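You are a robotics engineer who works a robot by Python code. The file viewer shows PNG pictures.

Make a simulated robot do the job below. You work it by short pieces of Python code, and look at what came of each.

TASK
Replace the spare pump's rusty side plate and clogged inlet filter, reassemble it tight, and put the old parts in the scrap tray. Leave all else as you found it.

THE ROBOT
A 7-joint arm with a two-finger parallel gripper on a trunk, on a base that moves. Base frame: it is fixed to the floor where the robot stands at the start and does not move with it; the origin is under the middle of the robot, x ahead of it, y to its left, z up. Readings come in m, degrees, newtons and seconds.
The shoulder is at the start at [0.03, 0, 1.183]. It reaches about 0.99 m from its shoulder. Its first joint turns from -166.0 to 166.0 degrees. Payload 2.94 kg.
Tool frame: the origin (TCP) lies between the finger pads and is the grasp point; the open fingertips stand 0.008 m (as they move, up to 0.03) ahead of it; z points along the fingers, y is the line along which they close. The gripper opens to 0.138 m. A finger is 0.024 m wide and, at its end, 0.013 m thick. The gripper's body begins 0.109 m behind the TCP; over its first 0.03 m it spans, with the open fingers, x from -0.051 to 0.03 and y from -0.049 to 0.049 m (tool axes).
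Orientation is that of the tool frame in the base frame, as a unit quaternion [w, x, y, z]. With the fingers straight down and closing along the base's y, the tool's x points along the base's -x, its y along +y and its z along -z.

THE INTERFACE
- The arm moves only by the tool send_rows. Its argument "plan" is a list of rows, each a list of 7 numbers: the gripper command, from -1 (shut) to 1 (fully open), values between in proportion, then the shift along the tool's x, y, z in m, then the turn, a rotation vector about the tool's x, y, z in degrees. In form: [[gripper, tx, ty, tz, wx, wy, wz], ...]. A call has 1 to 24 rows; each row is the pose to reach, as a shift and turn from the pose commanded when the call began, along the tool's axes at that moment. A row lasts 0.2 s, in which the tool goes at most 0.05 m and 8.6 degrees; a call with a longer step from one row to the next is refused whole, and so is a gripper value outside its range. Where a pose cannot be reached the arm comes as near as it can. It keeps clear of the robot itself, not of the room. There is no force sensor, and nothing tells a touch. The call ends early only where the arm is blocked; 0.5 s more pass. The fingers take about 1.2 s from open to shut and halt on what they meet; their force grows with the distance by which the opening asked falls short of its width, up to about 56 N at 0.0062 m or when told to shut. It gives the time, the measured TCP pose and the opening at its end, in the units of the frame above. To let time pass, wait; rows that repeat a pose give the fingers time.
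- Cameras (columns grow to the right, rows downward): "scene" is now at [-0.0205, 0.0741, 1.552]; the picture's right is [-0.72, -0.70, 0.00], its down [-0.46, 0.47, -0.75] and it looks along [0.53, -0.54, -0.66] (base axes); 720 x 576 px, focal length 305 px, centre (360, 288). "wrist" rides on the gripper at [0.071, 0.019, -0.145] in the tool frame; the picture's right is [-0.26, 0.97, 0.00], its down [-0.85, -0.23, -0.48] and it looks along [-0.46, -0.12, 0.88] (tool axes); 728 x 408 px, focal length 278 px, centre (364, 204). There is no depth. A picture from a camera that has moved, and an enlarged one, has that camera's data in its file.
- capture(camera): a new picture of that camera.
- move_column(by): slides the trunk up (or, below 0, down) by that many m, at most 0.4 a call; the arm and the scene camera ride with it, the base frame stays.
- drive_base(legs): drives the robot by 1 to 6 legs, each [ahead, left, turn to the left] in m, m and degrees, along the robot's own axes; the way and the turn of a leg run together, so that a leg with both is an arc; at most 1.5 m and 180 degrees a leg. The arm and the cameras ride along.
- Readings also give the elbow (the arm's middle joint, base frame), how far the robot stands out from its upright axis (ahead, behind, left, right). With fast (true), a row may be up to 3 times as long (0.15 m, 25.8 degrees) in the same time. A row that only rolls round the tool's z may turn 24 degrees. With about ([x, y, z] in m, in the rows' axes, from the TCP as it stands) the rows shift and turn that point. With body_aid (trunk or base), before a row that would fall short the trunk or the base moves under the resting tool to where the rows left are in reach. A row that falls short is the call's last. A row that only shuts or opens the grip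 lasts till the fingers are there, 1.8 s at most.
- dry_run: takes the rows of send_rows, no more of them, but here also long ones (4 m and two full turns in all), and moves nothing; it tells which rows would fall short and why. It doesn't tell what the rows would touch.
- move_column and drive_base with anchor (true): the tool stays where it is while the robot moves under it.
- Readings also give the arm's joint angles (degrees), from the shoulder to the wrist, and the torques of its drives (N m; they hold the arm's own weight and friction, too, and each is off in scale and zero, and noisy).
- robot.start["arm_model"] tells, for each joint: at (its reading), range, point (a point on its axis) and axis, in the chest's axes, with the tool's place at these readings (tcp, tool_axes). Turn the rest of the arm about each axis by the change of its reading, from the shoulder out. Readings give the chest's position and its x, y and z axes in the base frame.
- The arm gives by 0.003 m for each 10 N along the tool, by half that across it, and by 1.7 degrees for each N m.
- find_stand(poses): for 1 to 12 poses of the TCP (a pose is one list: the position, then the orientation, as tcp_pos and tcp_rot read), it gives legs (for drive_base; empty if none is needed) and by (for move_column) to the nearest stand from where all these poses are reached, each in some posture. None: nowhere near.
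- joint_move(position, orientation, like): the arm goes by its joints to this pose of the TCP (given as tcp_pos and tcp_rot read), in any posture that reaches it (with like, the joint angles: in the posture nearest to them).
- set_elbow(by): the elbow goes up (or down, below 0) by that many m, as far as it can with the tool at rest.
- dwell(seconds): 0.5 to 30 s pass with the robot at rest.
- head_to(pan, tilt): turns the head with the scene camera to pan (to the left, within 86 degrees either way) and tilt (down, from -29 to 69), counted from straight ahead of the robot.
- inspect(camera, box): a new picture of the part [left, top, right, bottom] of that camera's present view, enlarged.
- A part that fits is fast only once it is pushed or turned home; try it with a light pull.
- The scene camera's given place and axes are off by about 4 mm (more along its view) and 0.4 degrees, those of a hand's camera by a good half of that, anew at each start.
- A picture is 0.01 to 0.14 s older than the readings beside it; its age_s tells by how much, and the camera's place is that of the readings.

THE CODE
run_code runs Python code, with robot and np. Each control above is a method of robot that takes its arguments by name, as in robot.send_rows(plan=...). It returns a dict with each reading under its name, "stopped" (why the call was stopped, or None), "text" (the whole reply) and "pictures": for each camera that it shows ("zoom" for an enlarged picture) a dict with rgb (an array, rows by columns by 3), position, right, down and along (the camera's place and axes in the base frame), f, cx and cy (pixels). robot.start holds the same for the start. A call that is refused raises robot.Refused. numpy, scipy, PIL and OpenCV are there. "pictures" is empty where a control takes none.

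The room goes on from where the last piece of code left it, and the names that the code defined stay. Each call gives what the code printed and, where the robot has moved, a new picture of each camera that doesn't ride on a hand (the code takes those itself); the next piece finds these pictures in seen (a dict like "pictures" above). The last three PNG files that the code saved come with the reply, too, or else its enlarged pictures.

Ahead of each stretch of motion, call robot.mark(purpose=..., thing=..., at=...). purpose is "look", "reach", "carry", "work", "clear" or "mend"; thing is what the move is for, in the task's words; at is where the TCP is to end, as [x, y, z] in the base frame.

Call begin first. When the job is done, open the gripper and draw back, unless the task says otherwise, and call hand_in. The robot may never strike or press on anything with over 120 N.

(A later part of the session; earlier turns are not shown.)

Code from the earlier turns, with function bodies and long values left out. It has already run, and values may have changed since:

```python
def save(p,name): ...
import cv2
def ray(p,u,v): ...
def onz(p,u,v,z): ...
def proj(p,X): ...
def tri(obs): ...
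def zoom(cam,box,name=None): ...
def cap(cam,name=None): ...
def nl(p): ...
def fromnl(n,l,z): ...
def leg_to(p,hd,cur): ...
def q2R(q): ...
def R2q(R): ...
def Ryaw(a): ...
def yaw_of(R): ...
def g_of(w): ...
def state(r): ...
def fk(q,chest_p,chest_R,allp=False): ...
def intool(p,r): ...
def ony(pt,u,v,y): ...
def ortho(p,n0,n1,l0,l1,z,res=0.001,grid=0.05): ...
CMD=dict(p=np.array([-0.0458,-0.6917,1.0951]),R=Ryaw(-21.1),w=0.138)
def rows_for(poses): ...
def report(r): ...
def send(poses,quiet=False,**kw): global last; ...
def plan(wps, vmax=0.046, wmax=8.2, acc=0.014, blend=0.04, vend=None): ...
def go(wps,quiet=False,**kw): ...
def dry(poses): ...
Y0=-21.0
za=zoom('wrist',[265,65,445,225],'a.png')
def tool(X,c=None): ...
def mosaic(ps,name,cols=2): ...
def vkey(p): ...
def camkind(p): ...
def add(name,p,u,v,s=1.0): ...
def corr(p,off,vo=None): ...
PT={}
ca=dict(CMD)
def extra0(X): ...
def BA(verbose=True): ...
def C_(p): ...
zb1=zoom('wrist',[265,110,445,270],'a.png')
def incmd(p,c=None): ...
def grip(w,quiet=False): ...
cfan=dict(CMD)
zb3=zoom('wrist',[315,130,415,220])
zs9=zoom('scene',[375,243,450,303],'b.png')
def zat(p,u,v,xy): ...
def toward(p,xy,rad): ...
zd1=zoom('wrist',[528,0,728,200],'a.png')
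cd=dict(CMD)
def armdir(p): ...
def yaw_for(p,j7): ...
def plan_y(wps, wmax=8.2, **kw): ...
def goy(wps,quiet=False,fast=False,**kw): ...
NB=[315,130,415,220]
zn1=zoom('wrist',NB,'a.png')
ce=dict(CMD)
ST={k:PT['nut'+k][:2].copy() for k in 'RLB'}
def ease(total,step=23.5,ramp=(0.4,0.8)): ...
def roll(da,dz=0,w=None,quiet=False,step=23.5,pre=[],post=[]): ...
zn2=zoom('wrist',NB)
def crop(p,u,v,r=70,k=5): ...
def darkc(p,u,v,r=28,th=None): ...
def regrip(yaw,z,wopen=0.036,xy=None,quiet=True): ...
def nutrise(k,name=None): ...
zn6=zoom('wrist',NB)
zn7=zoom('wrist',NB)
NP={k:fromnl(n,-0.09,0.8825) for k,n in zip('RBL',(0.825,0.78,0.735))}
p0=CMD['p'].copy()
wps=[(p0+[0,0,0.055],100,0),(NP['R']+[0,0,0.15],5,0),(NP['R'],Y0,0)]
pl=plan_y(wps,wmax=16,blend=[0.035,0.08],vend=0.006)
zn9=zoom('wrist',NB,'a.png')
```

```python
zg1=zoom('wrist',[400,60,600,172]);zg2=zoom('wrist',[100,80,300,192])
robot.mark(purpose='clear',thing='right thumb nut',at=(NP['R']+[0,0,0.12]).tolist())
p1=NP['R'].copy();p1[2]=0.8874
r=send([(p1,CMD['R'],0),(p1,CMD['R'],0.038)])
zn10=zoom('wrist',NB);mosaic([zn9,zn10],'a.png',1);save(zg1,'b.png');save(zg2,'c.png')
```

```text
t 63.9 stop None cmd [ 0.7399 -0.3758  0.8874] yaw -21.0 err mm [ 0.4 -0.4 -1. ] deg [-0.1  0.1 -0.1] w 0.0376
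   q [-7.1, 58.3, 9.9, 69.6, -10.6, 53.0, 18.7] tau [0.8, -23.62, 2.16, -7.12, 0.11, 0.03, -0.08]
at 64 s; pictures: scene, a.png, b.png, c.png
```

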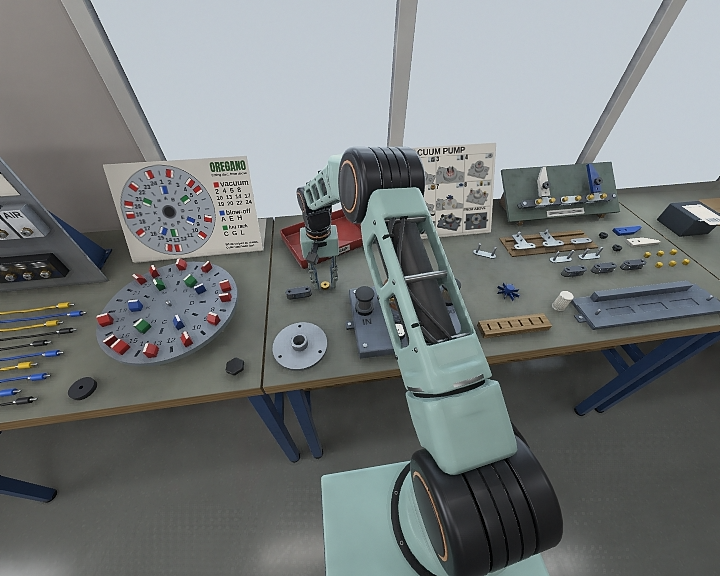

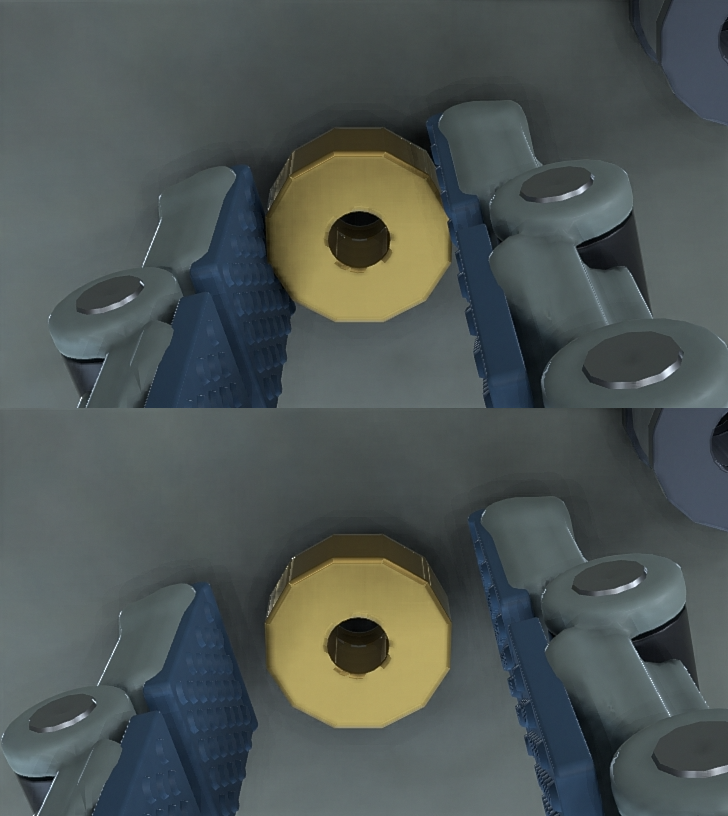

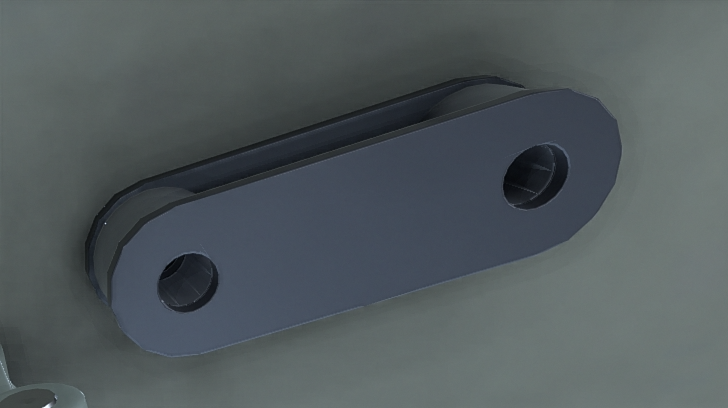

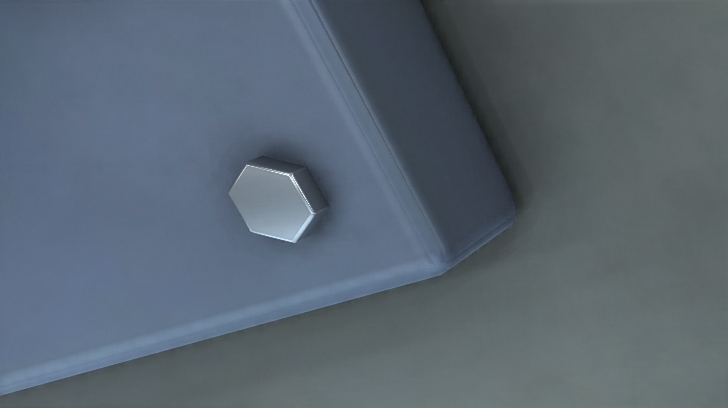

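```python
for k,p,u,v,sg in [('lk1',zg1,536,176,1.5),('lk2',zg1,188,282,1.5),('boltBL',zg2,270,203,2)]: add(k,p,u,v,sg)
s=BA(['nutL','nutR','nutB','fan','shaft','h1','lk1','lk2','boltBL','filt','tipRn','pb'])
print([tool(PT[k],ca) for k in('tipRn','tipRf','tipLn')])
for p,c in ((za,ca),(zb1,cfan),(zd1,cd),(zn1,ce)):
    t=incmd(C_(p),c);print(t['position'],t['right'],t['along'])
t=incmd(C_(zn1),ce);WT={k:t[k] for k in('position','right','down','along')}
def T_(p): q=dict(p);q.update(WT);return q
def onx(pt,u,v,x):
    o,d=ray(pt,u,v);return o+d*(x-o[0])/d[0]
print('nut top',onx(T_(zn9),359,239.5,0),'near top',onx(T_(zn9),358,152,0.0131),'near bottom',onx(T_(zn9),356,127,0.0131))
print('fan top',onx(T_(zb3),363,257,0),'fan bottom near',onx(T_(zb3),362,115,0.012))
print('link bottom',zat(zg1,485,75,toward(zg1,PT['lk1'],0.010)))
```

```text
cost 34.373946790018174 n 331
s [ 0.8 -1.4 -5.8] [0.2  0.3  0.17] sd [1.6 2.3 2.4] [0.14 0.11 0.09]
w [0.4 0.7 4. ] [-0.16 -0.02 -0.19] sd [0.4 1.2 2.3] [0.08 0.06 0.08]
boltBL [ 0.6552 -0.4336  0.8877] sd [0.5 0.5 2.6] res [1.1 1.2 0.2 0.7 0.2]
fan [ 0.5476 -0.5368  0.9861] sd [0.6 0.6 2.8] res [0.5 1.6 4.8 1.7]
filt [ 0.3391 -0.9321  0.9073] sd [0.9 1.9 3.1] res [0.2 0.2]
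h1 [ 0.6389 -0.2516  0.8623] sd [0.7 0.7 2.6] res [0.2 0.4 0.9 0.7 0.6]
lk1 [ 0.7607 -0.2698  0.8735] sd [0.9 0.8 2.7] res [0.2 1.2 1.1 0.3]
lk2 [ 0.7447 -0.3184  0.8735] sd [0.8 0.6 2.7] res [1.2 0.7 0.6 0.3]
nutB [ 0.6018 -0.5577  0.9628] sd [0.4 0.4 2.6] res [0.3 0.6 0.4 0.5 0. ]
nutL [ 0.5385 -0.4794  0.9628] sd [0.4 0.4 2.6] res [0.3 0.4 0.4 0.2 0. ]
nutR [ 0.5024 -0.5732  0.9628] sd [0.4 0.4 2.6] res [0.5 0.8 0.5 0.3 0.4]
pb [ 0.4761 -0.3483  0.8552] sd [1.6 1.  3.3] res [0.2 0.7 0.6]
shaft [ 0.5473 -0.536   0.9737] sd [0.6 1.  3. ] res [0.1 0.2]
tipRn [ 0.5333 -0.5508  1.0274] sd [0.7 0.8 3.1] res [1.4 0.9]
[array([ 0.0117, -0.0232,  0.0276]), array([-0.0124, -0.023 ,  0.0275]), array([0.0116, 0.0244, 0.0276])]
[ 0.0691  0.0202 -0.1423] [-0.263   0.9648  0.0031] [-0.4591 -0.128   0.8791]
[ 0.0702  0.0188 -0.1425] [-0.2615  0.9652  0.001 ] [-0.4608 -0.1258  0.8785]
[ 0.0686  0.0196 -0.1419] [-0.2608  0.9654  0.002 ] [-0.4618 -0.1266  0.8779]
[ 0.0703  0.0191 -0.1418] [-0.262   0.9651  0.0035] [-0.4632 -0.1289  0.8768]
nut top [ 0.     -0.0007  0.0194] near top [0.0131 0.0028 0.0179] near bottom [0.0131 0.0024 0.0281]
fan top [ 0.     -0.0001  0.0133] fan bottom near [0.012  0.003  0.0359]
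link bottom [ 0.7453 -0.2687  0.8677]
at 64 s; pictures: none, as the robot has not moved
```

```python
ST={k:PT['nut'+k][:2].copy() for k in 'RLB'}
ZN=0.9825
def strokes_for(k): 
    a=armdir(ST[k]); return a+1-186,a+1+186
ya,yb=strokes_for('B');print(ya,yb)
G=np.r_[ST['B'],ZN]
wps=[(CMD['p']+[0,0,0.15],Y0-50,0.038),(G+[0,0,0.055],ya+10,0.038),(G,ya,0.038)]
pl=plan_y(wps,wmax=16,blend=[0.06,0.035],vend=0.007)
for p,R,w in pl: print(nl(p),round(yaw_of(R),1))
dry(pl+[(G,Ryaw(ya+x),0.038) for x in (90,180,270,372)])
```

```text
-214.90915818157788 157.09084181842212
[ 0.8249 -0.09    0.8942] -23.3
[ 0.8249 -0.09    0.9143] -30.0
[ 0.8249 -0.09    0.9478] -41.1
[ 0.8247 -0.0909  0.9915] -56.0
[ 0.8205 -0.1049  1.023 ] -71.7
[ 0.8158 -0.1208  1.0331] -87.3
[ 0.8094 -0.1423  1.0373] -102.9
[ 0.8019 -0.1678  1.0374] -118.6
[ 0.7943 -0.1933  1.0374] -134.2
[ 0.7868 -0.2189  1.0375] -149.8
[ 0.7792 -0.2444  1.0375] -165.5
[ 0.7719 -0.269   1.0375] 179.5
[ 0.7662 -0.2884  1.0362] 166.7
[ 0.7629 -0.2996  1.0313] 156.2
[ 0.7601 -0.3088  1.0129] 150.6
[ 0.7601 -0.3089  0.9961] 147.6
[ 0.7601 -0.3089  0.9859] 145.7
[ 0.7601 -0.3089  0.9825] 145.1
every row is in reach
at 64 s; pictures: scene
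```

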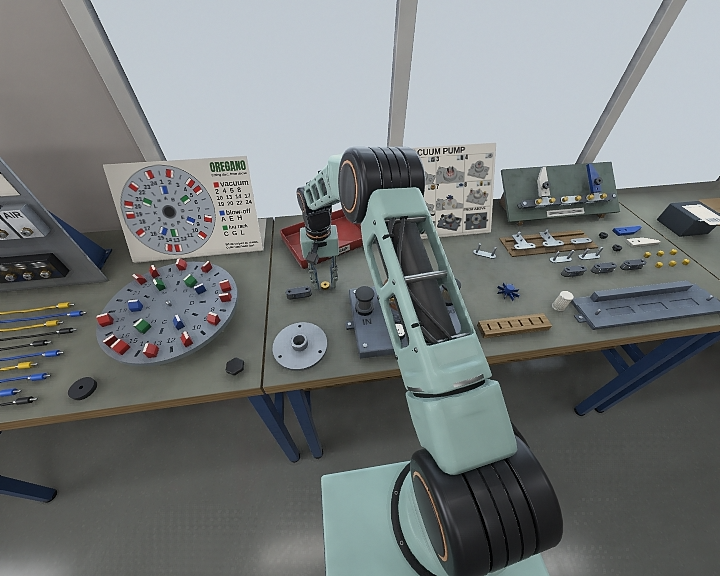

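```python
NP['R'][2]=0.8874
robot.mark(purpose='reach',thing='back thumb nut',at=G.tolist())
r=goy(wps,wmax=16,blend=[0.06,0.035],vend=0.007,fast=True)
zn1b=zoom('wrist',NB,'a.png');wh=cap('wrist','c.png');zh1=zoom('wrist',[200,180,460,326],'b.png')
def holec(p,u=359,v=236,r=45):
    im=p['rgb'][v-r:v+r,u-r:u+r].astype(float);g=im[...,0]+im[...,1]-1.2*im[...,2]
    ring=np.median(np.r_[g[0],g[-1],g[:,0],g[:,-1]]);m=(g<0.62*ring).astype(np.uint8)
    m=cv2.morphologyEx(m,cv2.MORPH_OPEN,np.ones((5,5)))
    cs,_=cv2.findContours(m,cv2.RETR_EXTERNAL,cv2.CHAIN_APPROX_NONE);c=max(cs,key=cv2.contourArea);(x,y),ax,_=cv2.fitEllipse(cv2.convexHull(c))
    return x+u-r+.5,y+v-r+.5,ax
for p,z in ((zn1,0.0192),(zn2,0.0192),(zn1b,0.0197)):
    h=holec(p);print(h,onz(T_(p),h[0],h[1],z))
```

```text
t 68.1 stop None cmd [ 0.6018 -0.5577  0.9825] yaw 145.1 err mm [ 1.3 -1.  -0.3] deg [ 0.1 -0.   0.1] w 0.0376
   q [-12.4, 42.8, -31.4, 89.0, 25.6, 55.4, 166.9] tau [0.95, -18.85, -2.19, -6.08, -0.05, 0.05, 0.08]
(359.44106674194336, 227.25481414794922, (55.629905700683594, 62.31589889526367)) [ 0.0019 -0.0001  0.0192]
(356.43383026123047, 232.03821563720703, (51.59391403198242, 62.3370246887207)) [ 0.0013 -0.0007  0.0192]
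(360.10263442993164, 242.61429977416992, (57.89115524291992, 62.79142761230469)) [-0.0006 -0.0007  0.0197]
at 68 s; pictures: scene, a.png, c.png, b.png
```

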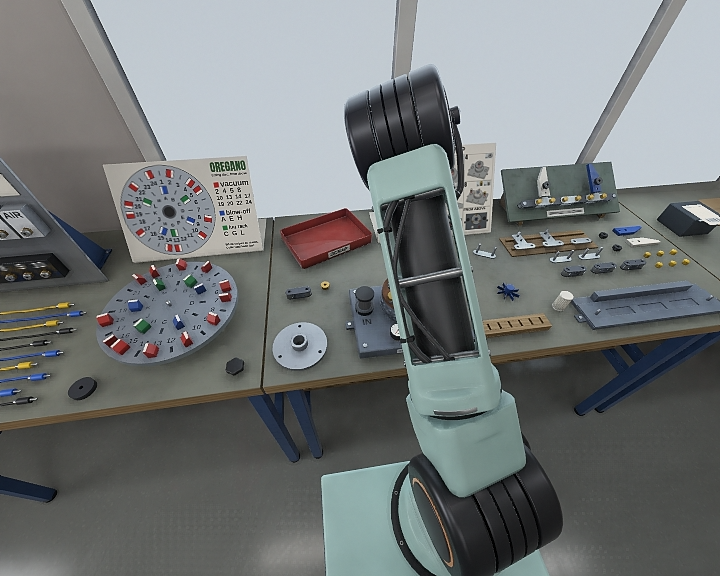

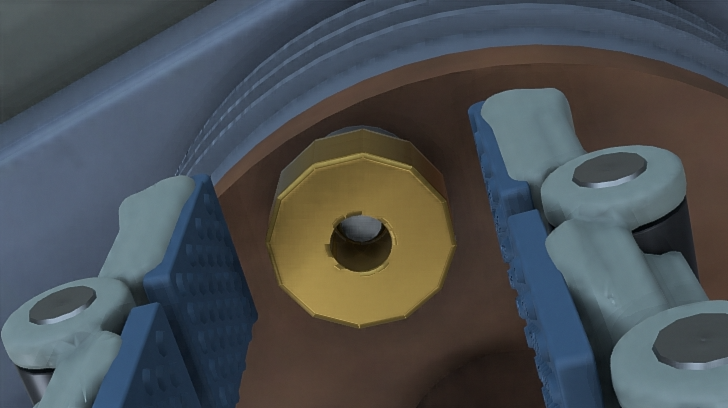

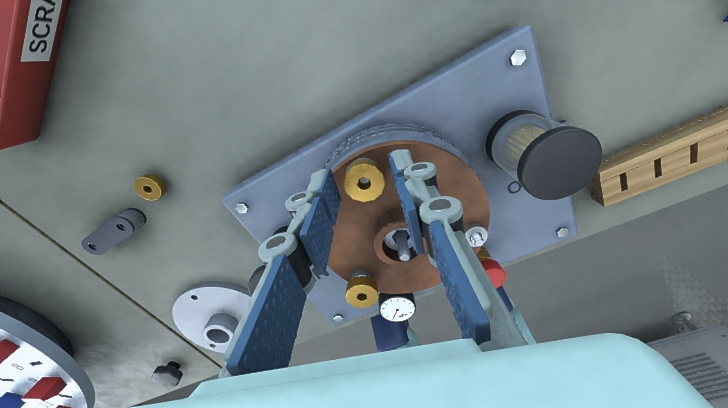

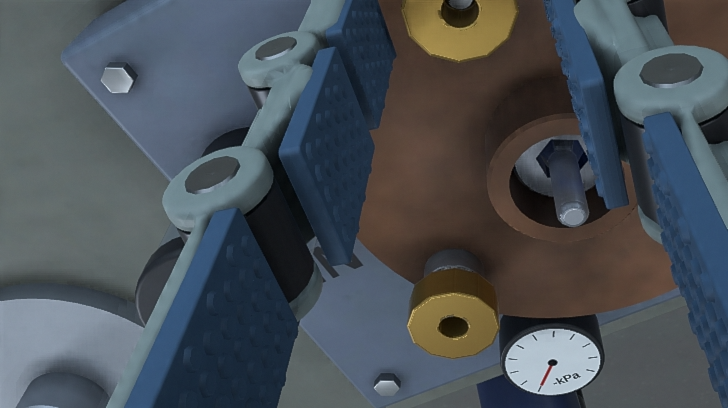

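```python
zh2=zoom('wrist',[440,200,520,270]);zh3=zoom('wrist',[100,160,200,216])
for k,p,u,v,sg in [('nutB',zn1b,360,242.6,2),('shaft',zh1,572.5,215,1.5),('nutL',zh1,453,327,1.2),('gauge',zh1,552,362,1.2),('boltBL',zh1,115,81,1.2),('boltFL',zh1,386,387,1.2)]: add(k,p,u,v,sg)
def unscrew(k,ya,yb):
    r=grip(0,True)
    for i in range(4):
        if i: regrip(ya,ZN+0.00129*i)
        r=roll(yb-ya,0.00129+(0.0028 if i==3 else 0.0004))
    return r
robot.mark(purpose='work',thing='back thumb nut',at=(G+[0,0,0.008]).tolist())
r=unscrew('B',ya,yb)
zn7=zoom('wrist',NB,'a.png');z=nutrise('B','b.png');mosaic([zh2,zh3],'c.png',1)
```

```text
t 72.8 stop None cmd [ 0.6018 -0.5577  0.9842] yaw 157.1 err mm [ 0.1 -1.4 -0.4] deg [-0.2 -0.1  0.1] w 0.0259
   q [41.8, 50.0, 51.4, 89.3, -43.0, 61.9, -157.7] tau [-0.38, -18.92, 7.4, -4.93, 0.59, 0.48, -0.02]
t 82.5 stop None cmd [ 0.6018 -0.5577  0.9855] yaw 157.1 err mm [1.  0.  0.1] deg [-0.1  0.  -0.2] w 0.0271
   q [42.1, 50.2, 51.9, 89.2, -43.2, 62.3, -157.5] tau [0.49, -18.97, 6.91, -6.0, -0.03, -0.41, 0.0]
t 91.7 stop None cmd [ 0.6018 -0.5577  0.9868] yaw 157.1 err mm [-0.8  0.8 -2. ] deg [-0.  -0.2 -0. ] w 0.0271
   q [42.1, 49.9, 51.5, 89.4, -42.7, 61.8, -157.8] tau [1.78, -20.79, 7.92, -7.53, -0.31, -0.49, -0.03]
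t 100.8 stop None cmd [ 0.6018 -0.5577  0.9905] yaw 157.1 err mm [-0.3 -0.6 -0.1] deg [-0.2  0.   0.1] w 0.0258
   q [41.9, 49.4, 51.5, 89.0, -42.4, 62.5, -158.1] tau [0.92, -18.7, 6.68, -5.73, 0.1, -0.05, 0.07]
nut B rise mm 6.42 area 739
at 101 s; pictures: scene, a.png, b.png, c.png
```

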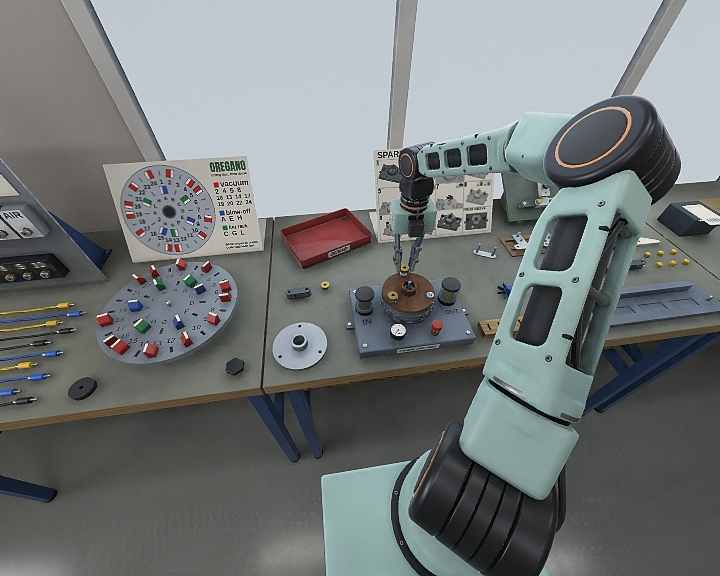

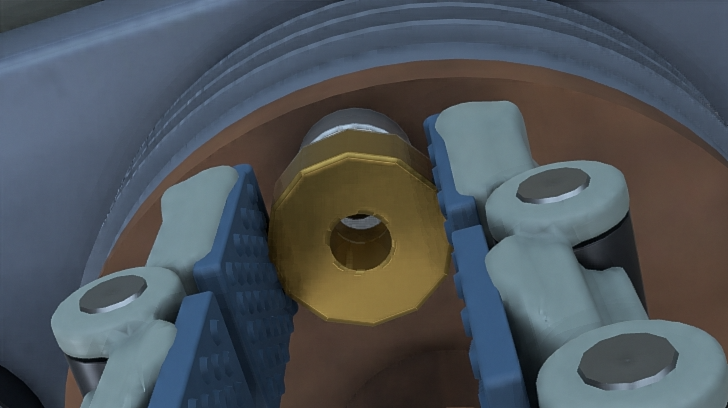

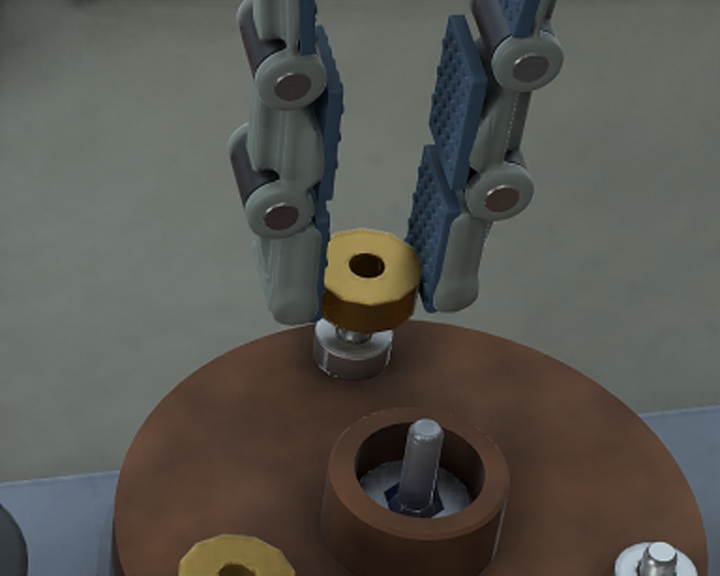

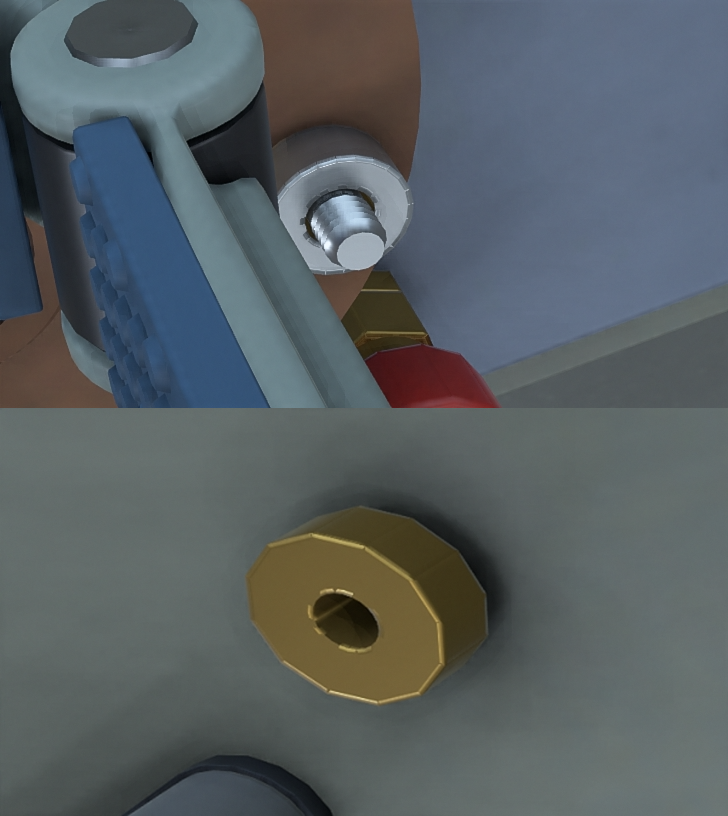

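```python
def show(pl):
    for p,R,w in pl: print(nl(p),round(yaw_of(R),1),round(w,3))
def setdown_nut(k,label):
    NP[k][2]=0.8873
    p0=CMD['p'].copy();y0=CMD['yaw']
    robot.mark(purpose='carry',thing=label,at=NP[k].tolist())
    r=goy([(p0+[0,0,0.05],y0-12,0),(NP[k]+[0,0,0.15],Y0+35,0),(NP[k],Y0,0)],wmax=16,blend=[0.03,0.06],vend=0.006,fast=True)
    a=zoom('wrist',NB)
    robot.mark(purpose='clear',thing=label,at=(NP[k]+[0,0,0.13]).tolist())
    r=grip(0.038);b=zoom('wrist',NB);return a,b
a,b=setdown_nut('B','back thumb nut');mosaic([a,b],'a.png',1)
ya,yb=strokes_for('L');print(ya,yb)
G=np.r_[ST['L'],ZN]
wps=[(CMD['p']+[0,0,0.15],Y0-50,0.038),(G+[0,0,0.055],ya+10,0.038),(G,ya,0.038)]
dry(plan_y(wps,wmax=16,blend=[0.05,0.035],vend=0.007)+[(G,Ryaw(ya+x),0.038) for x in (90,180,270,372)])
```

```text
t 104.8 stop None cmd [ 0.6978 -0.3599  0.8873] yaw -21.0 err mm [ 1.7 -0.2 -1.2] deg [-0.1  0.   0.4] w 0.0258
   q [-5.2, 52.4, 12.9, 82.8, -14.3, 46.4, 22.7] tau [0.38, -21.29, 2.39, -5.46, 0.11, 0.11, -0.04]
t 105.4 stop None cmd [ 0.6978 -0.3599  0.8873] yaw -21.0 err mm [0.6 0.4 0.9] deg [-0.1  0.1 -0.2] w 0.0376
   q [-5.3, 52.3, 12.8, 83.0, -14.1, 46.3, 23.1] tau [0.52, -21.38, 1.9, -6.11, 0.09, -0.06, -0.01]
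-210.34317221197628 161.65682778802372
every row is in reach
at 105 s; pictures: scene, a.png
```

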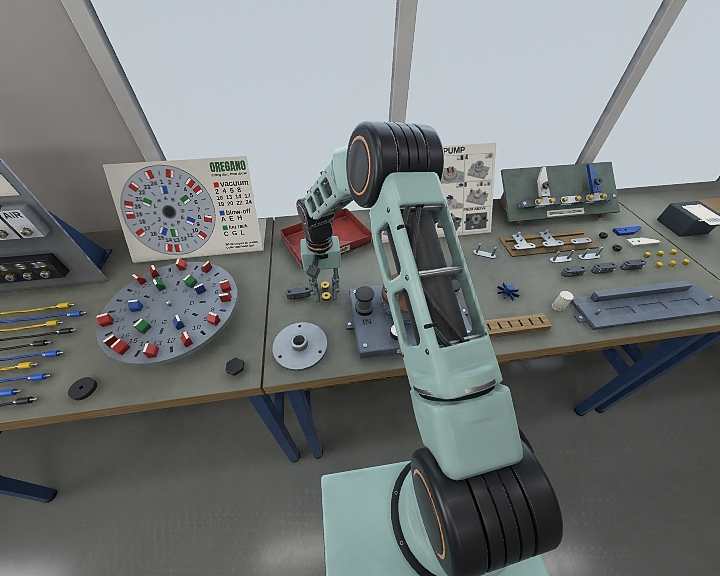

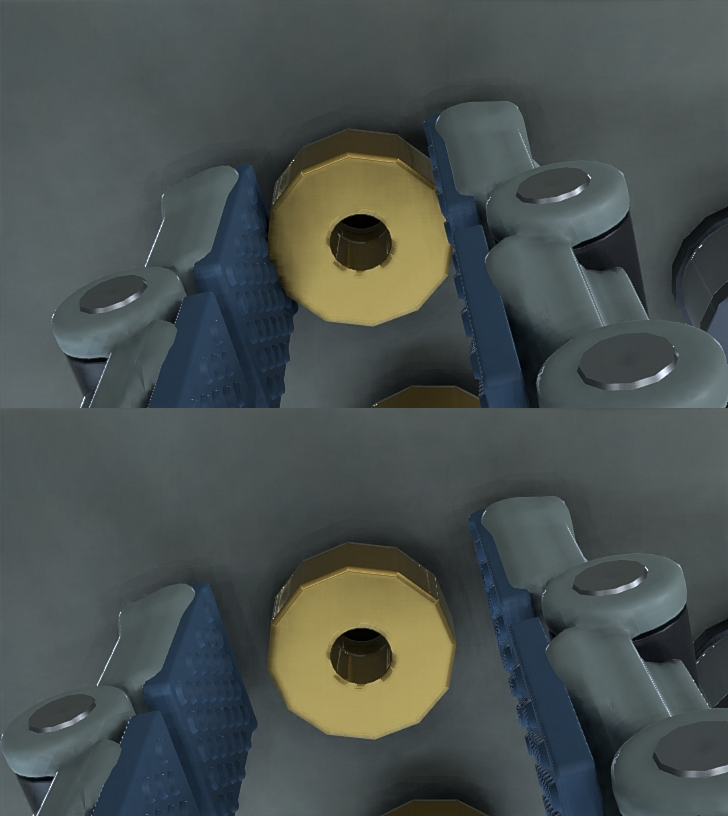

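```python
robot.mark(purpose='reach',thing='left thumb nut',at=G.tolist())
r=goy(wps,wmax=16,blend=[0.05,0.035],vend=0.007,fast=True)
zn1l=zoom('wrist',NB,'a.png');wi=cap('wrist','c.png')
h=holec(zn1l);e=onz(T_(zn1l),h[0],h[1],0.0197);print(h,e)
```

```text
t 109.4 stop None cmd [ 0.5385 -0.4794  0.9825] yaw 149.7 err mm [ 0.5 -0.5 -0.3] deg [ 0.2 -0.1  0.3] w 0.0376
   q [-22.0, 31.1, -32.9, 110.0, 23.4, 45.7, 165.1] tau [0.39, -15.09, -1.89, -5.8, -0.05, -0.11, 0.06]
(359.4639549255371, 240.9256477355957, (57.11228942871094, 63.50899124145508)) [-0.0004 -0.0007  0.0197]
at 109 s; pictures: scene, a.png, c.png
```

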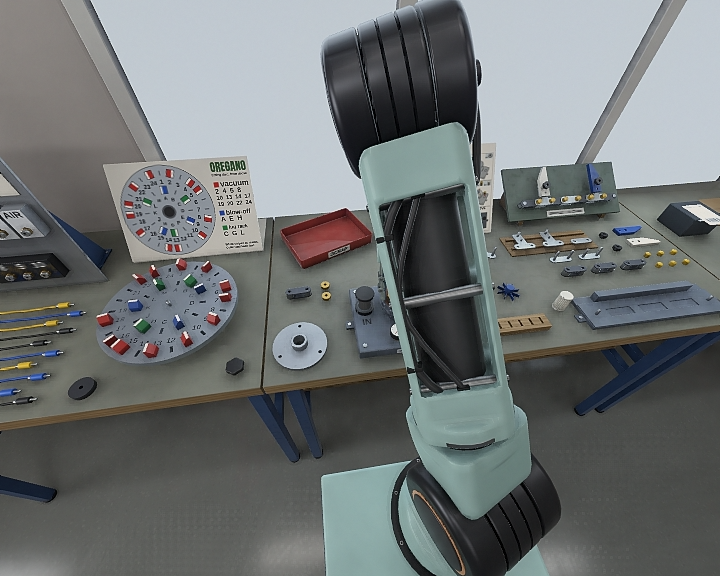

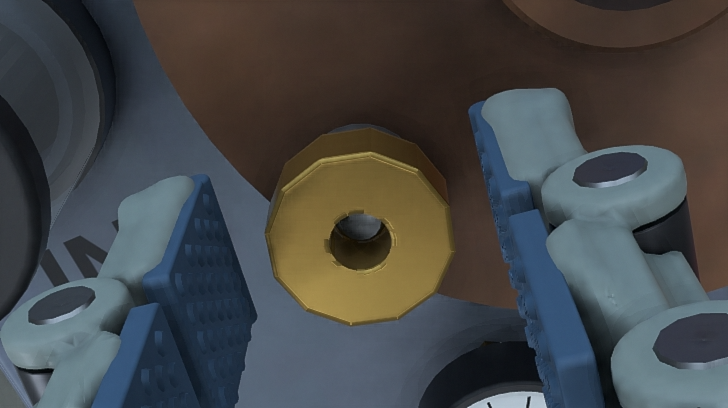

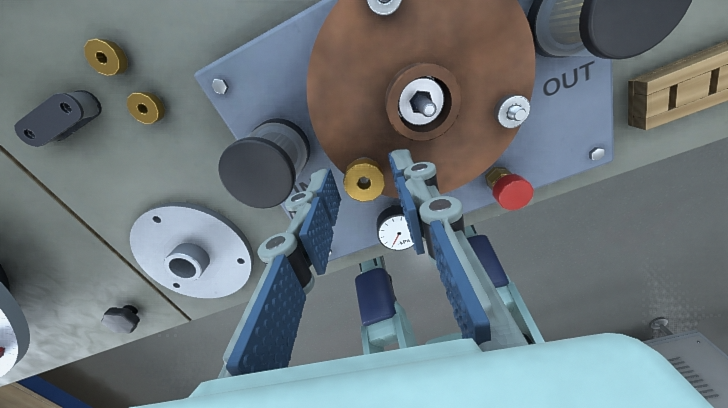

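```python
zi1=zoom('wrist',[380,50,560,151]);zi2=zoom('wrist',[100,190,300,302]);zi3=zoom('wrist',[60,25,260,137])
robot.mark(purpose='work',thing='left thumb nut',at=(G+[0,0,0.008]).tolist())
r=unscrew('L',ya,yb)
zn7=zoom('wrist',NB);zs13=zoom('scene',[378,262,442,313],'b.png');mosaic([zi1,zi2,zi3,zn7],'a.png')
```

```text
t 114.4 stop None cmd [ 0.5385 -0.4794  0.9842] yaw 161.7 err mm [ 1.6 -0.4 -1.7] deg [-0.3  0.1  0. ] w 0.0261
   q [45.1, 38.6, 53.1, 110.3, -39.9, 51.6, -154.4] tau [0.71, -15.93, 6.22, -6.77, 0.12, -0.21, 0.06]
t 123.5 stop None cmd [ 0.5385 -0.4794  0.9855] yaw 161.7 err mm [-0.6 -0.  -1.6] deg [-0.  -0.   0.4] w 0.0254
   q [44.0, 37.4, 51.2, 110.2, -37.6, 50.9, -156.5] tau [1.01, -15.55, 6.24, -8.16, -0.52, -0.53, 0.01]
t 132.7 stop None cmd [ 0.5385 -0.4794  0.9868] yaw 161.7 err mm [-0.2 -0.  -1.3] deg [-0.1  0.   0. ] w 0.0266
   q [43.5, 36.7, 50.5, 110.2, -36.7, 50.7, -156.9] tau [0.89, -14.6, 5.05, -5.9, -0.1, -0.04, 0.0]
t 142.3 stop None cmd [ 0.5385 -0.4794  0.9905] yaw 161.7 err mm [0.1 2.1 1. ] deg [ 0.1 -0.1  0.2] w 0.0266
   q [44.0, 36.4, 51.3, 110.2, -36.4, 51.1, -157.0] tau [1.06, -13.94, 5.16, -6.17, 0.15, 0.03, 0.04]
at 142 s; pictures: scene, b.png, a.png
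```

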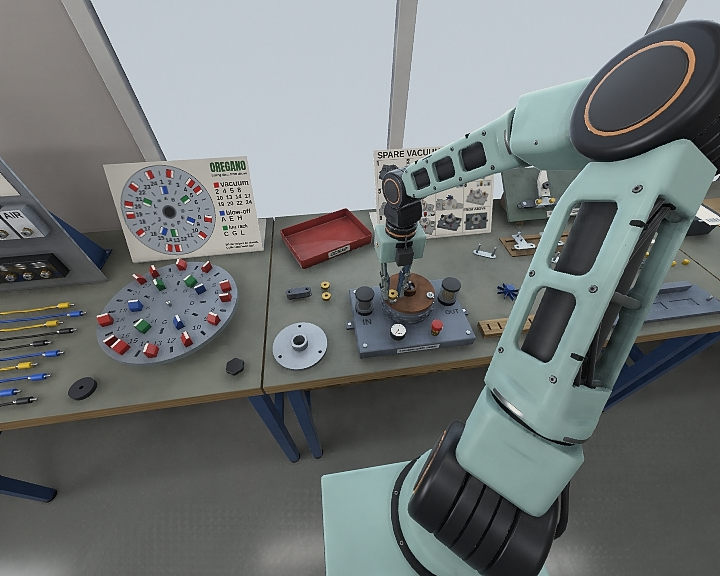

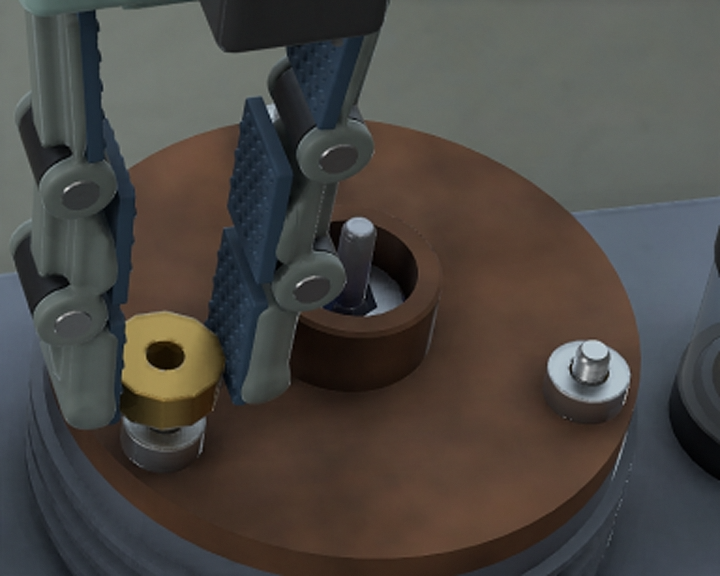

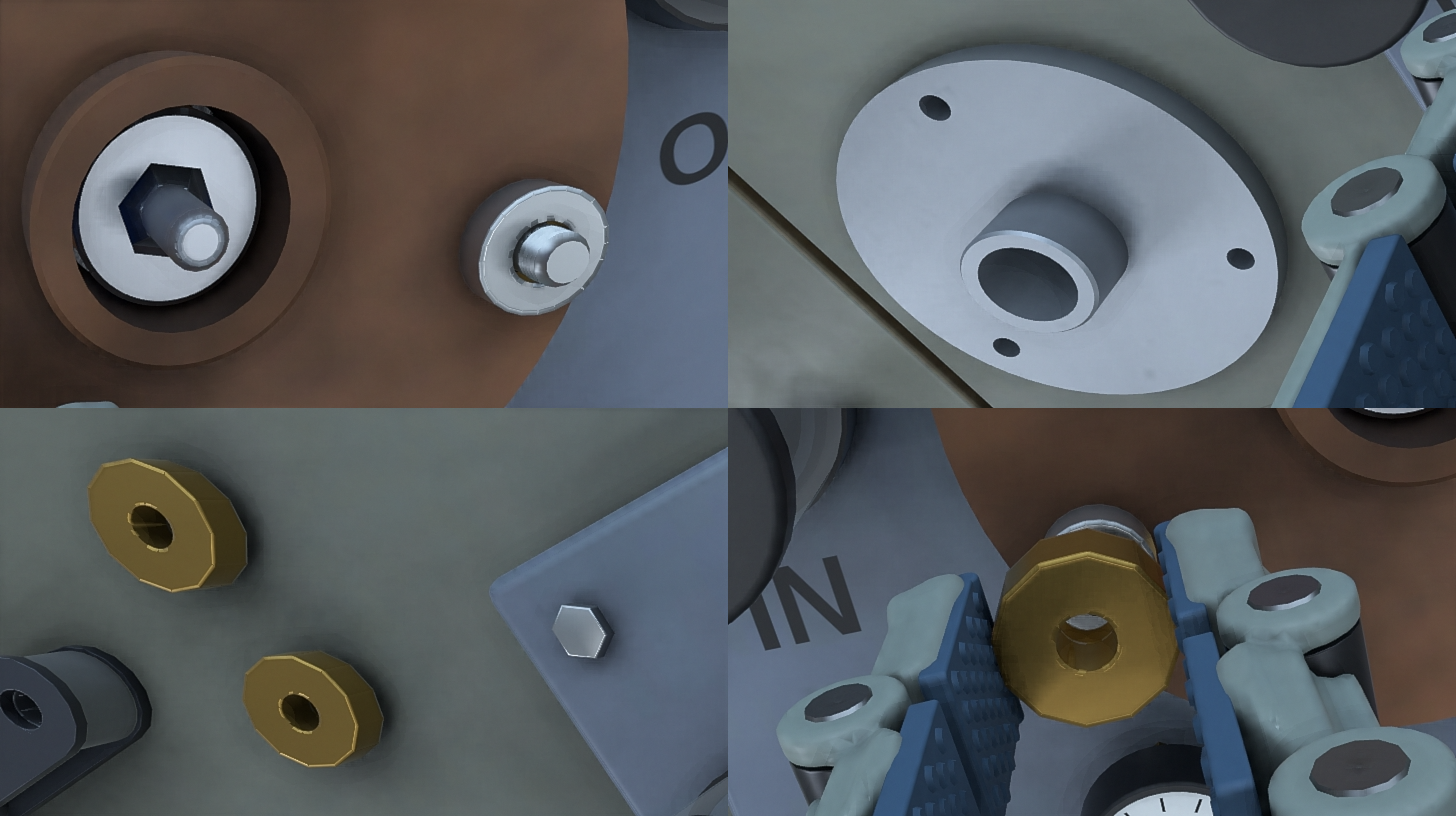

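```python
for k,p,u,v,sg in [('studR',zi1,567,261,1.5),('studR',zs13,594,349,2),('studR',zh2,361,251,2.5),('spR',zi1,542,250,2),('spR',zs13,588,371,3),('spR',zh2,344,215,4),('shaft',zi1,199,242,1.5),('shaft',zs13,359,225,2),
  ('h1',zi2,207,108,1.2),('h2',zi2,512,259,1.2),('h3',zi2,278,347,1.2),('hub',zi2,300,284,1.5),('nutRb',zi3,152,119,1.5),('nutRb',zh3,345,213,2),('nutRb',zn10,358,238,2),('nutBb',zi3,300,303,1.5),('nutBb',b,361,248,2),
  ('boltBL',zi3,579,223,1.5),('lk2',zi3,21,300,1.5),('nutL',zn1l,359.5,241,2),('ohub',zi1,187,211,2.5),('ohub',zs9,328,408,3),('ohub',zs13,353,267,4)]: add(k,p,u,v,sg)
a,b=setdown_nut('L','left thumb nut');mosaic([a,b],'a.png',1);znL=b
s=BA(['nutL','nutR','nutB','studR','spR','shaft','ohub','h1','h2','h3','hub','nutRb','nutBb','lk2','boltBL','bowl','filt'])
```

```text
t 146.0 stop None cmd [ 0.6557 -0.344   0.8873] yaw -21.0 err mm [ 0.8  1.2 -0.2] deg [-0.  -0.2  0.4] w 0.0266
   q [-8.0, 46.7, 9.3, 94.3, -10.6, 39.8, 22.2] tau [0.72, -19.0, 1.75, -4.77, 0.19, 0.09, 0.04]
t 146.6 stop None cmd [ 0.6557 -0.344   0.8873] yaw -21.0 err mm [-0.9  0.3 -1.5] deg [ 0.   0.  -0.1] w 0.0381
   q [-8.0, 46.9, 9.2, 94.1, -10.4, 40.0, 22.4] tau [0.28, -20.5, 1.94, -5.43, 0.02, -0.06, 0.07]
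cost 44.43365695276895 n 419
s [ 0.7 -1.6 -5.6] [0.19 0.33 0.16] sd [1.5 2.2 2.3] [0.14 0.11 0.08]
w [0.3 0.5 3.9] [-0.2  -0.04 -0.18] sd [0.3 1.2 2.2] [0.07 0.05 0.07]
boltBL [ 0.6551 -0.4335  0.8877] sd [0.3 0.4 2.6] res [1.  1.4 0.1 1.  0.4 1.7 0.3]
bowl [ 0.5901 -0.4266  0.9491] sd [0.8 0.6 2.7] res [1.7 1.5 3.7 5.3]
filt [ 0.3391 -0.9321  0.9075] sd [0.9 1.9 3.1] res [0.2 0.3]
h1 [ 0.6388 -0.2517  0.8622] sd [0.5 0.6 2.6] res [0.1 0.2 1.  0.8 0.4 0.4]
h2 [ 0.5395 -0.267   0.8623] sd [0.5 0.6 2.6] res [0.4 0.2 1.  0.2 0.2]
h3 [ 0.5759 -0.1734  0.8622] sd [0.6 0.7 2.6] res [0.2 0.  0.3 0.5]
hub [ 0.5849 -0.2308  0.8817] sd [0.6 0.7 2.6] res [0.5 1.3 0.8 0.3]
lk2 [ 0.7445 -0.3184  0.8737] sd [0.6 0.5 2.6] res [1.1 0.5 0.7 0.4 0.4]
nutB [ 0.6019 -0.5577  0.9627] sd [0.3 0.3 2.6] res [0.2 0.9 0.5 0.5 0.3 0.8]
nutBb [ 0.6993 -0.3612  0.8683] sd [0.6 0.6 2.7] res [0.3 0.5]
nutL [ 0.5386 -0.4794  0.9627] sd [0.3 0.3 2.5] res [0.4 0.2 0.5 0.3 0.  0.2 0.5]
nutR [ 0.5024 -0.5732  0.9627] sd [0.3 0.3 2.6] res [0.5 0.8 0.6 0.4 0.7]
nutRb [ 0.7404 -0.3761  0.8675] sd [0.6 0.6 2.7] res [0.5 1.  0.3]
ohub [ 0.548  -0.5384  0.9587] sd [0.5 0.4 2.8] res [1.5 3.  2.4]
shaft [ 0.5476 -0.5367  0.9735] sd [0.4 0.3 2.6] res [2.5 1.6 1.9 0.2 0.8]
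spR [ 0.5024 -0.5735  0.9473] sd [0.6 0.4 2.7] res [0.6 0.6 3. ]
studR [ 0.5024 -0.5733  0.9552] sd [0.5 0.4 2.6] res [0.3 0.4 0.6]
at 147 s; pictures: scene, a.png
```

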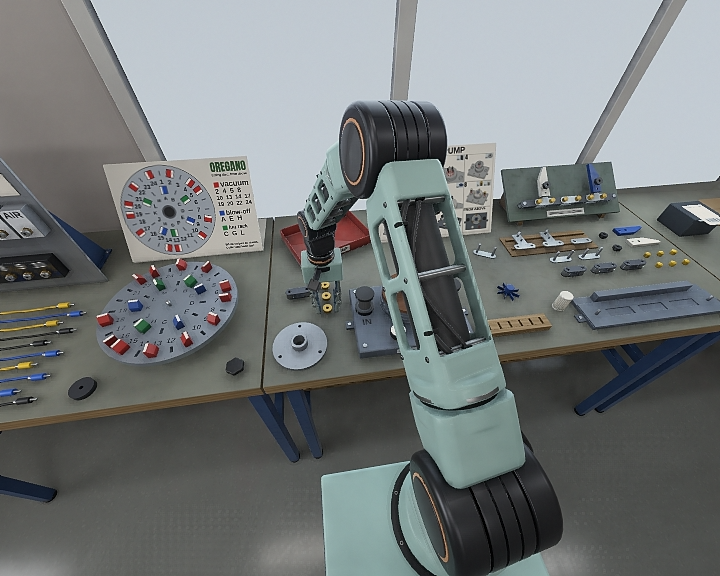

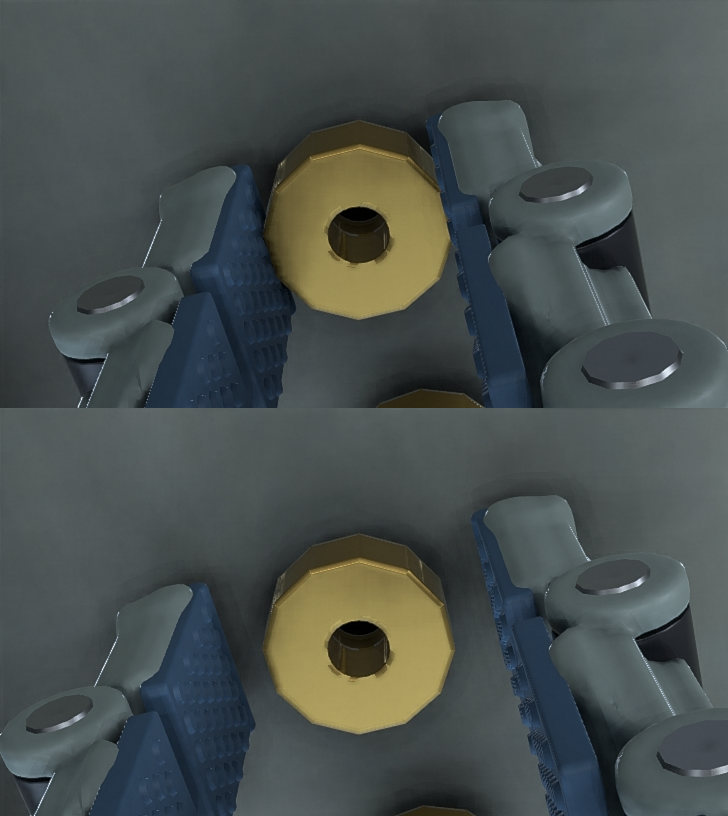

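```python
ST={k:PT['nut'+k][:2].copy() for k in 'RLB'}
ZS=0.9708
SP={k:fromnl(n,-0.535,0.8857) for k,n in zip('LBR',(0.755,0.71,0.665))}
G=np.r_[ST['L'],ZS]
robot.mark(purpose='reach',thing='left spacer',at=G.tolist())
r=goy([(CMD['p']+[0,0,0.14],Y0,0.036),(G+[0,0,0.055],Y0,0.034),(G,Y0,0.034)],blend=[0.05,0.035],vend=0.006)
zp1=zoom('wrist',NB,'a.png');wj=cap('wrist','c.png');zs14=zoom('scene',[378,262,442,313],'b.png')
```

```text
t 149.5 stop None cmd [ 0.5386 -0.4794  0.9708] yaw -21.0 err mm [ 1.2 -0.4  0. ] deg [-0.  -0.1 -0.1] w 0.0339
   q [10.8, 28.6, 8.0, 110.6, -5.7, 41.2, 0.5] tau [0.12, -16.59, 1.2, -6.08, -0.06, -0.1, -0.01]
at 150 s; pictures: scene, a.png, c.png, b.png
```

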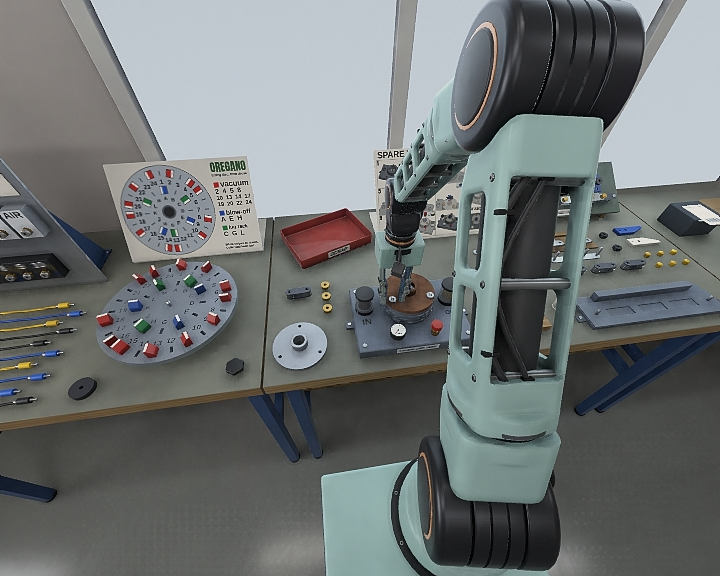

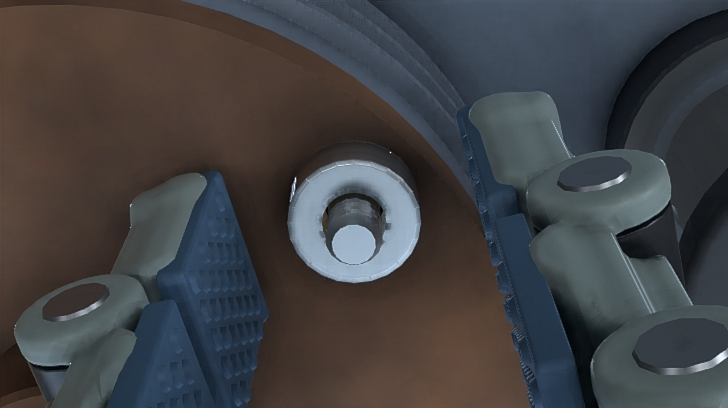

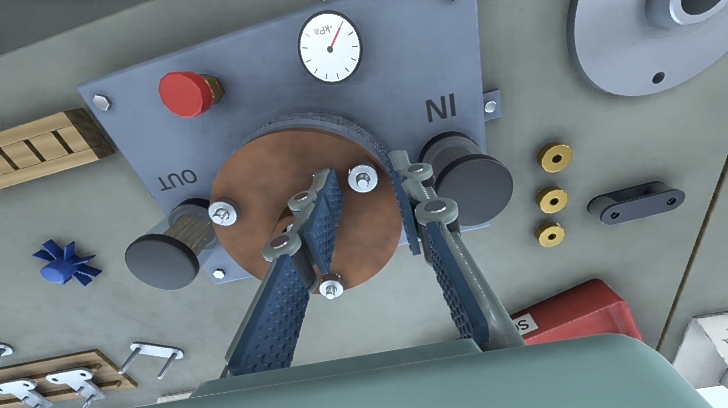

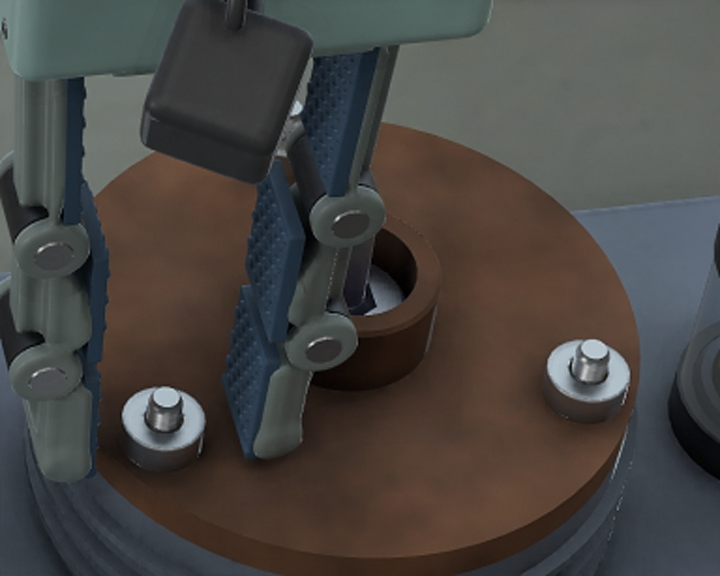

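```python
print(onz(T_(zp1),354.5,221,0.0235),onz(T_(zp1),354,244,0.0156))
for k,p,u,v,sg in [('studL',zp1,354,244,1.5),('studL',zs14,166,397,2),('spL',zp1,354.5,221,2),('spL',zs14,164,422,3)]: add(k,p,u,v,sg)
SPIC={}
def move_spacer(k,label):
    robot.mark(purpose='carry',thing=label,at=SP[k].tolist())
    r=grip(0);a=zoom('wrist',NB);p0=CMD['p'].copy()
    r=goy([(p0+[0,0,0.065],Y0,0),(SP[k]+[0,0,0.145],Y0,0),(SP[k],Y0,0)],blend=[0.035,0.07],acc=0.01,vend=0.006)
    b=zoom('wrist',NB)
    robot.mark(purpose='clear',thing=label,at=(SP[k]+[0,0,0.13]).tolist())
    r=grip(0.034);c=zoom('wrist',NB);SPIC[k]=(a,b,c);return a,b,c
mosaic(move_spacer('L','left spacer'),'a.png')
```

```text
[ 0.0012 -0.001   0.0235] [ 0.0012 -0.001   0.0156]
t 150.5 stop None cmd [ 0.5386 -0.4794  0.9708] yaw -21.0 err mm [ 1.2 -0.3  0.2] deg [ 0.1 -0.1 -0.1] w 0.0188
   q [10.8, 28.6, 8.0, 110.6, -5.7, 41.2, 0.5] tau [0.87, -16.34, 1.63, -5.86, 0.08, 0.04, 0.05]
t 154.2 stop None cmd [ 0.5171 -0.7673  0.8857] yaw -21.0 err mm [-0.6  1.7 -0.3] deg [ 0.1 -0.  -0.1] w 0.0188
   q [32.6, 58.0, 4.8, 70.0, -5.0, 52.2, -27.0] tau [0.45, -23.65, 0.86, -6.76, -0.09, -0.1, 0.0]
t 155.0 stop None cmd [ 0.5171 -0.7673  0.8857] yaw -21.0 err mm [-0.6  1.7 -0.2] deg [-0.  -0.1 -0.1] w 0.0336
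   q [32.6, 58.0, 4.8, 70.0, -5.0, 52.2, -27.0] tau [0.44, -23.22, 1.37, -6.81, 0.02, -0.01, 0.01]
at 155 s; pictures: scene, a.png
```

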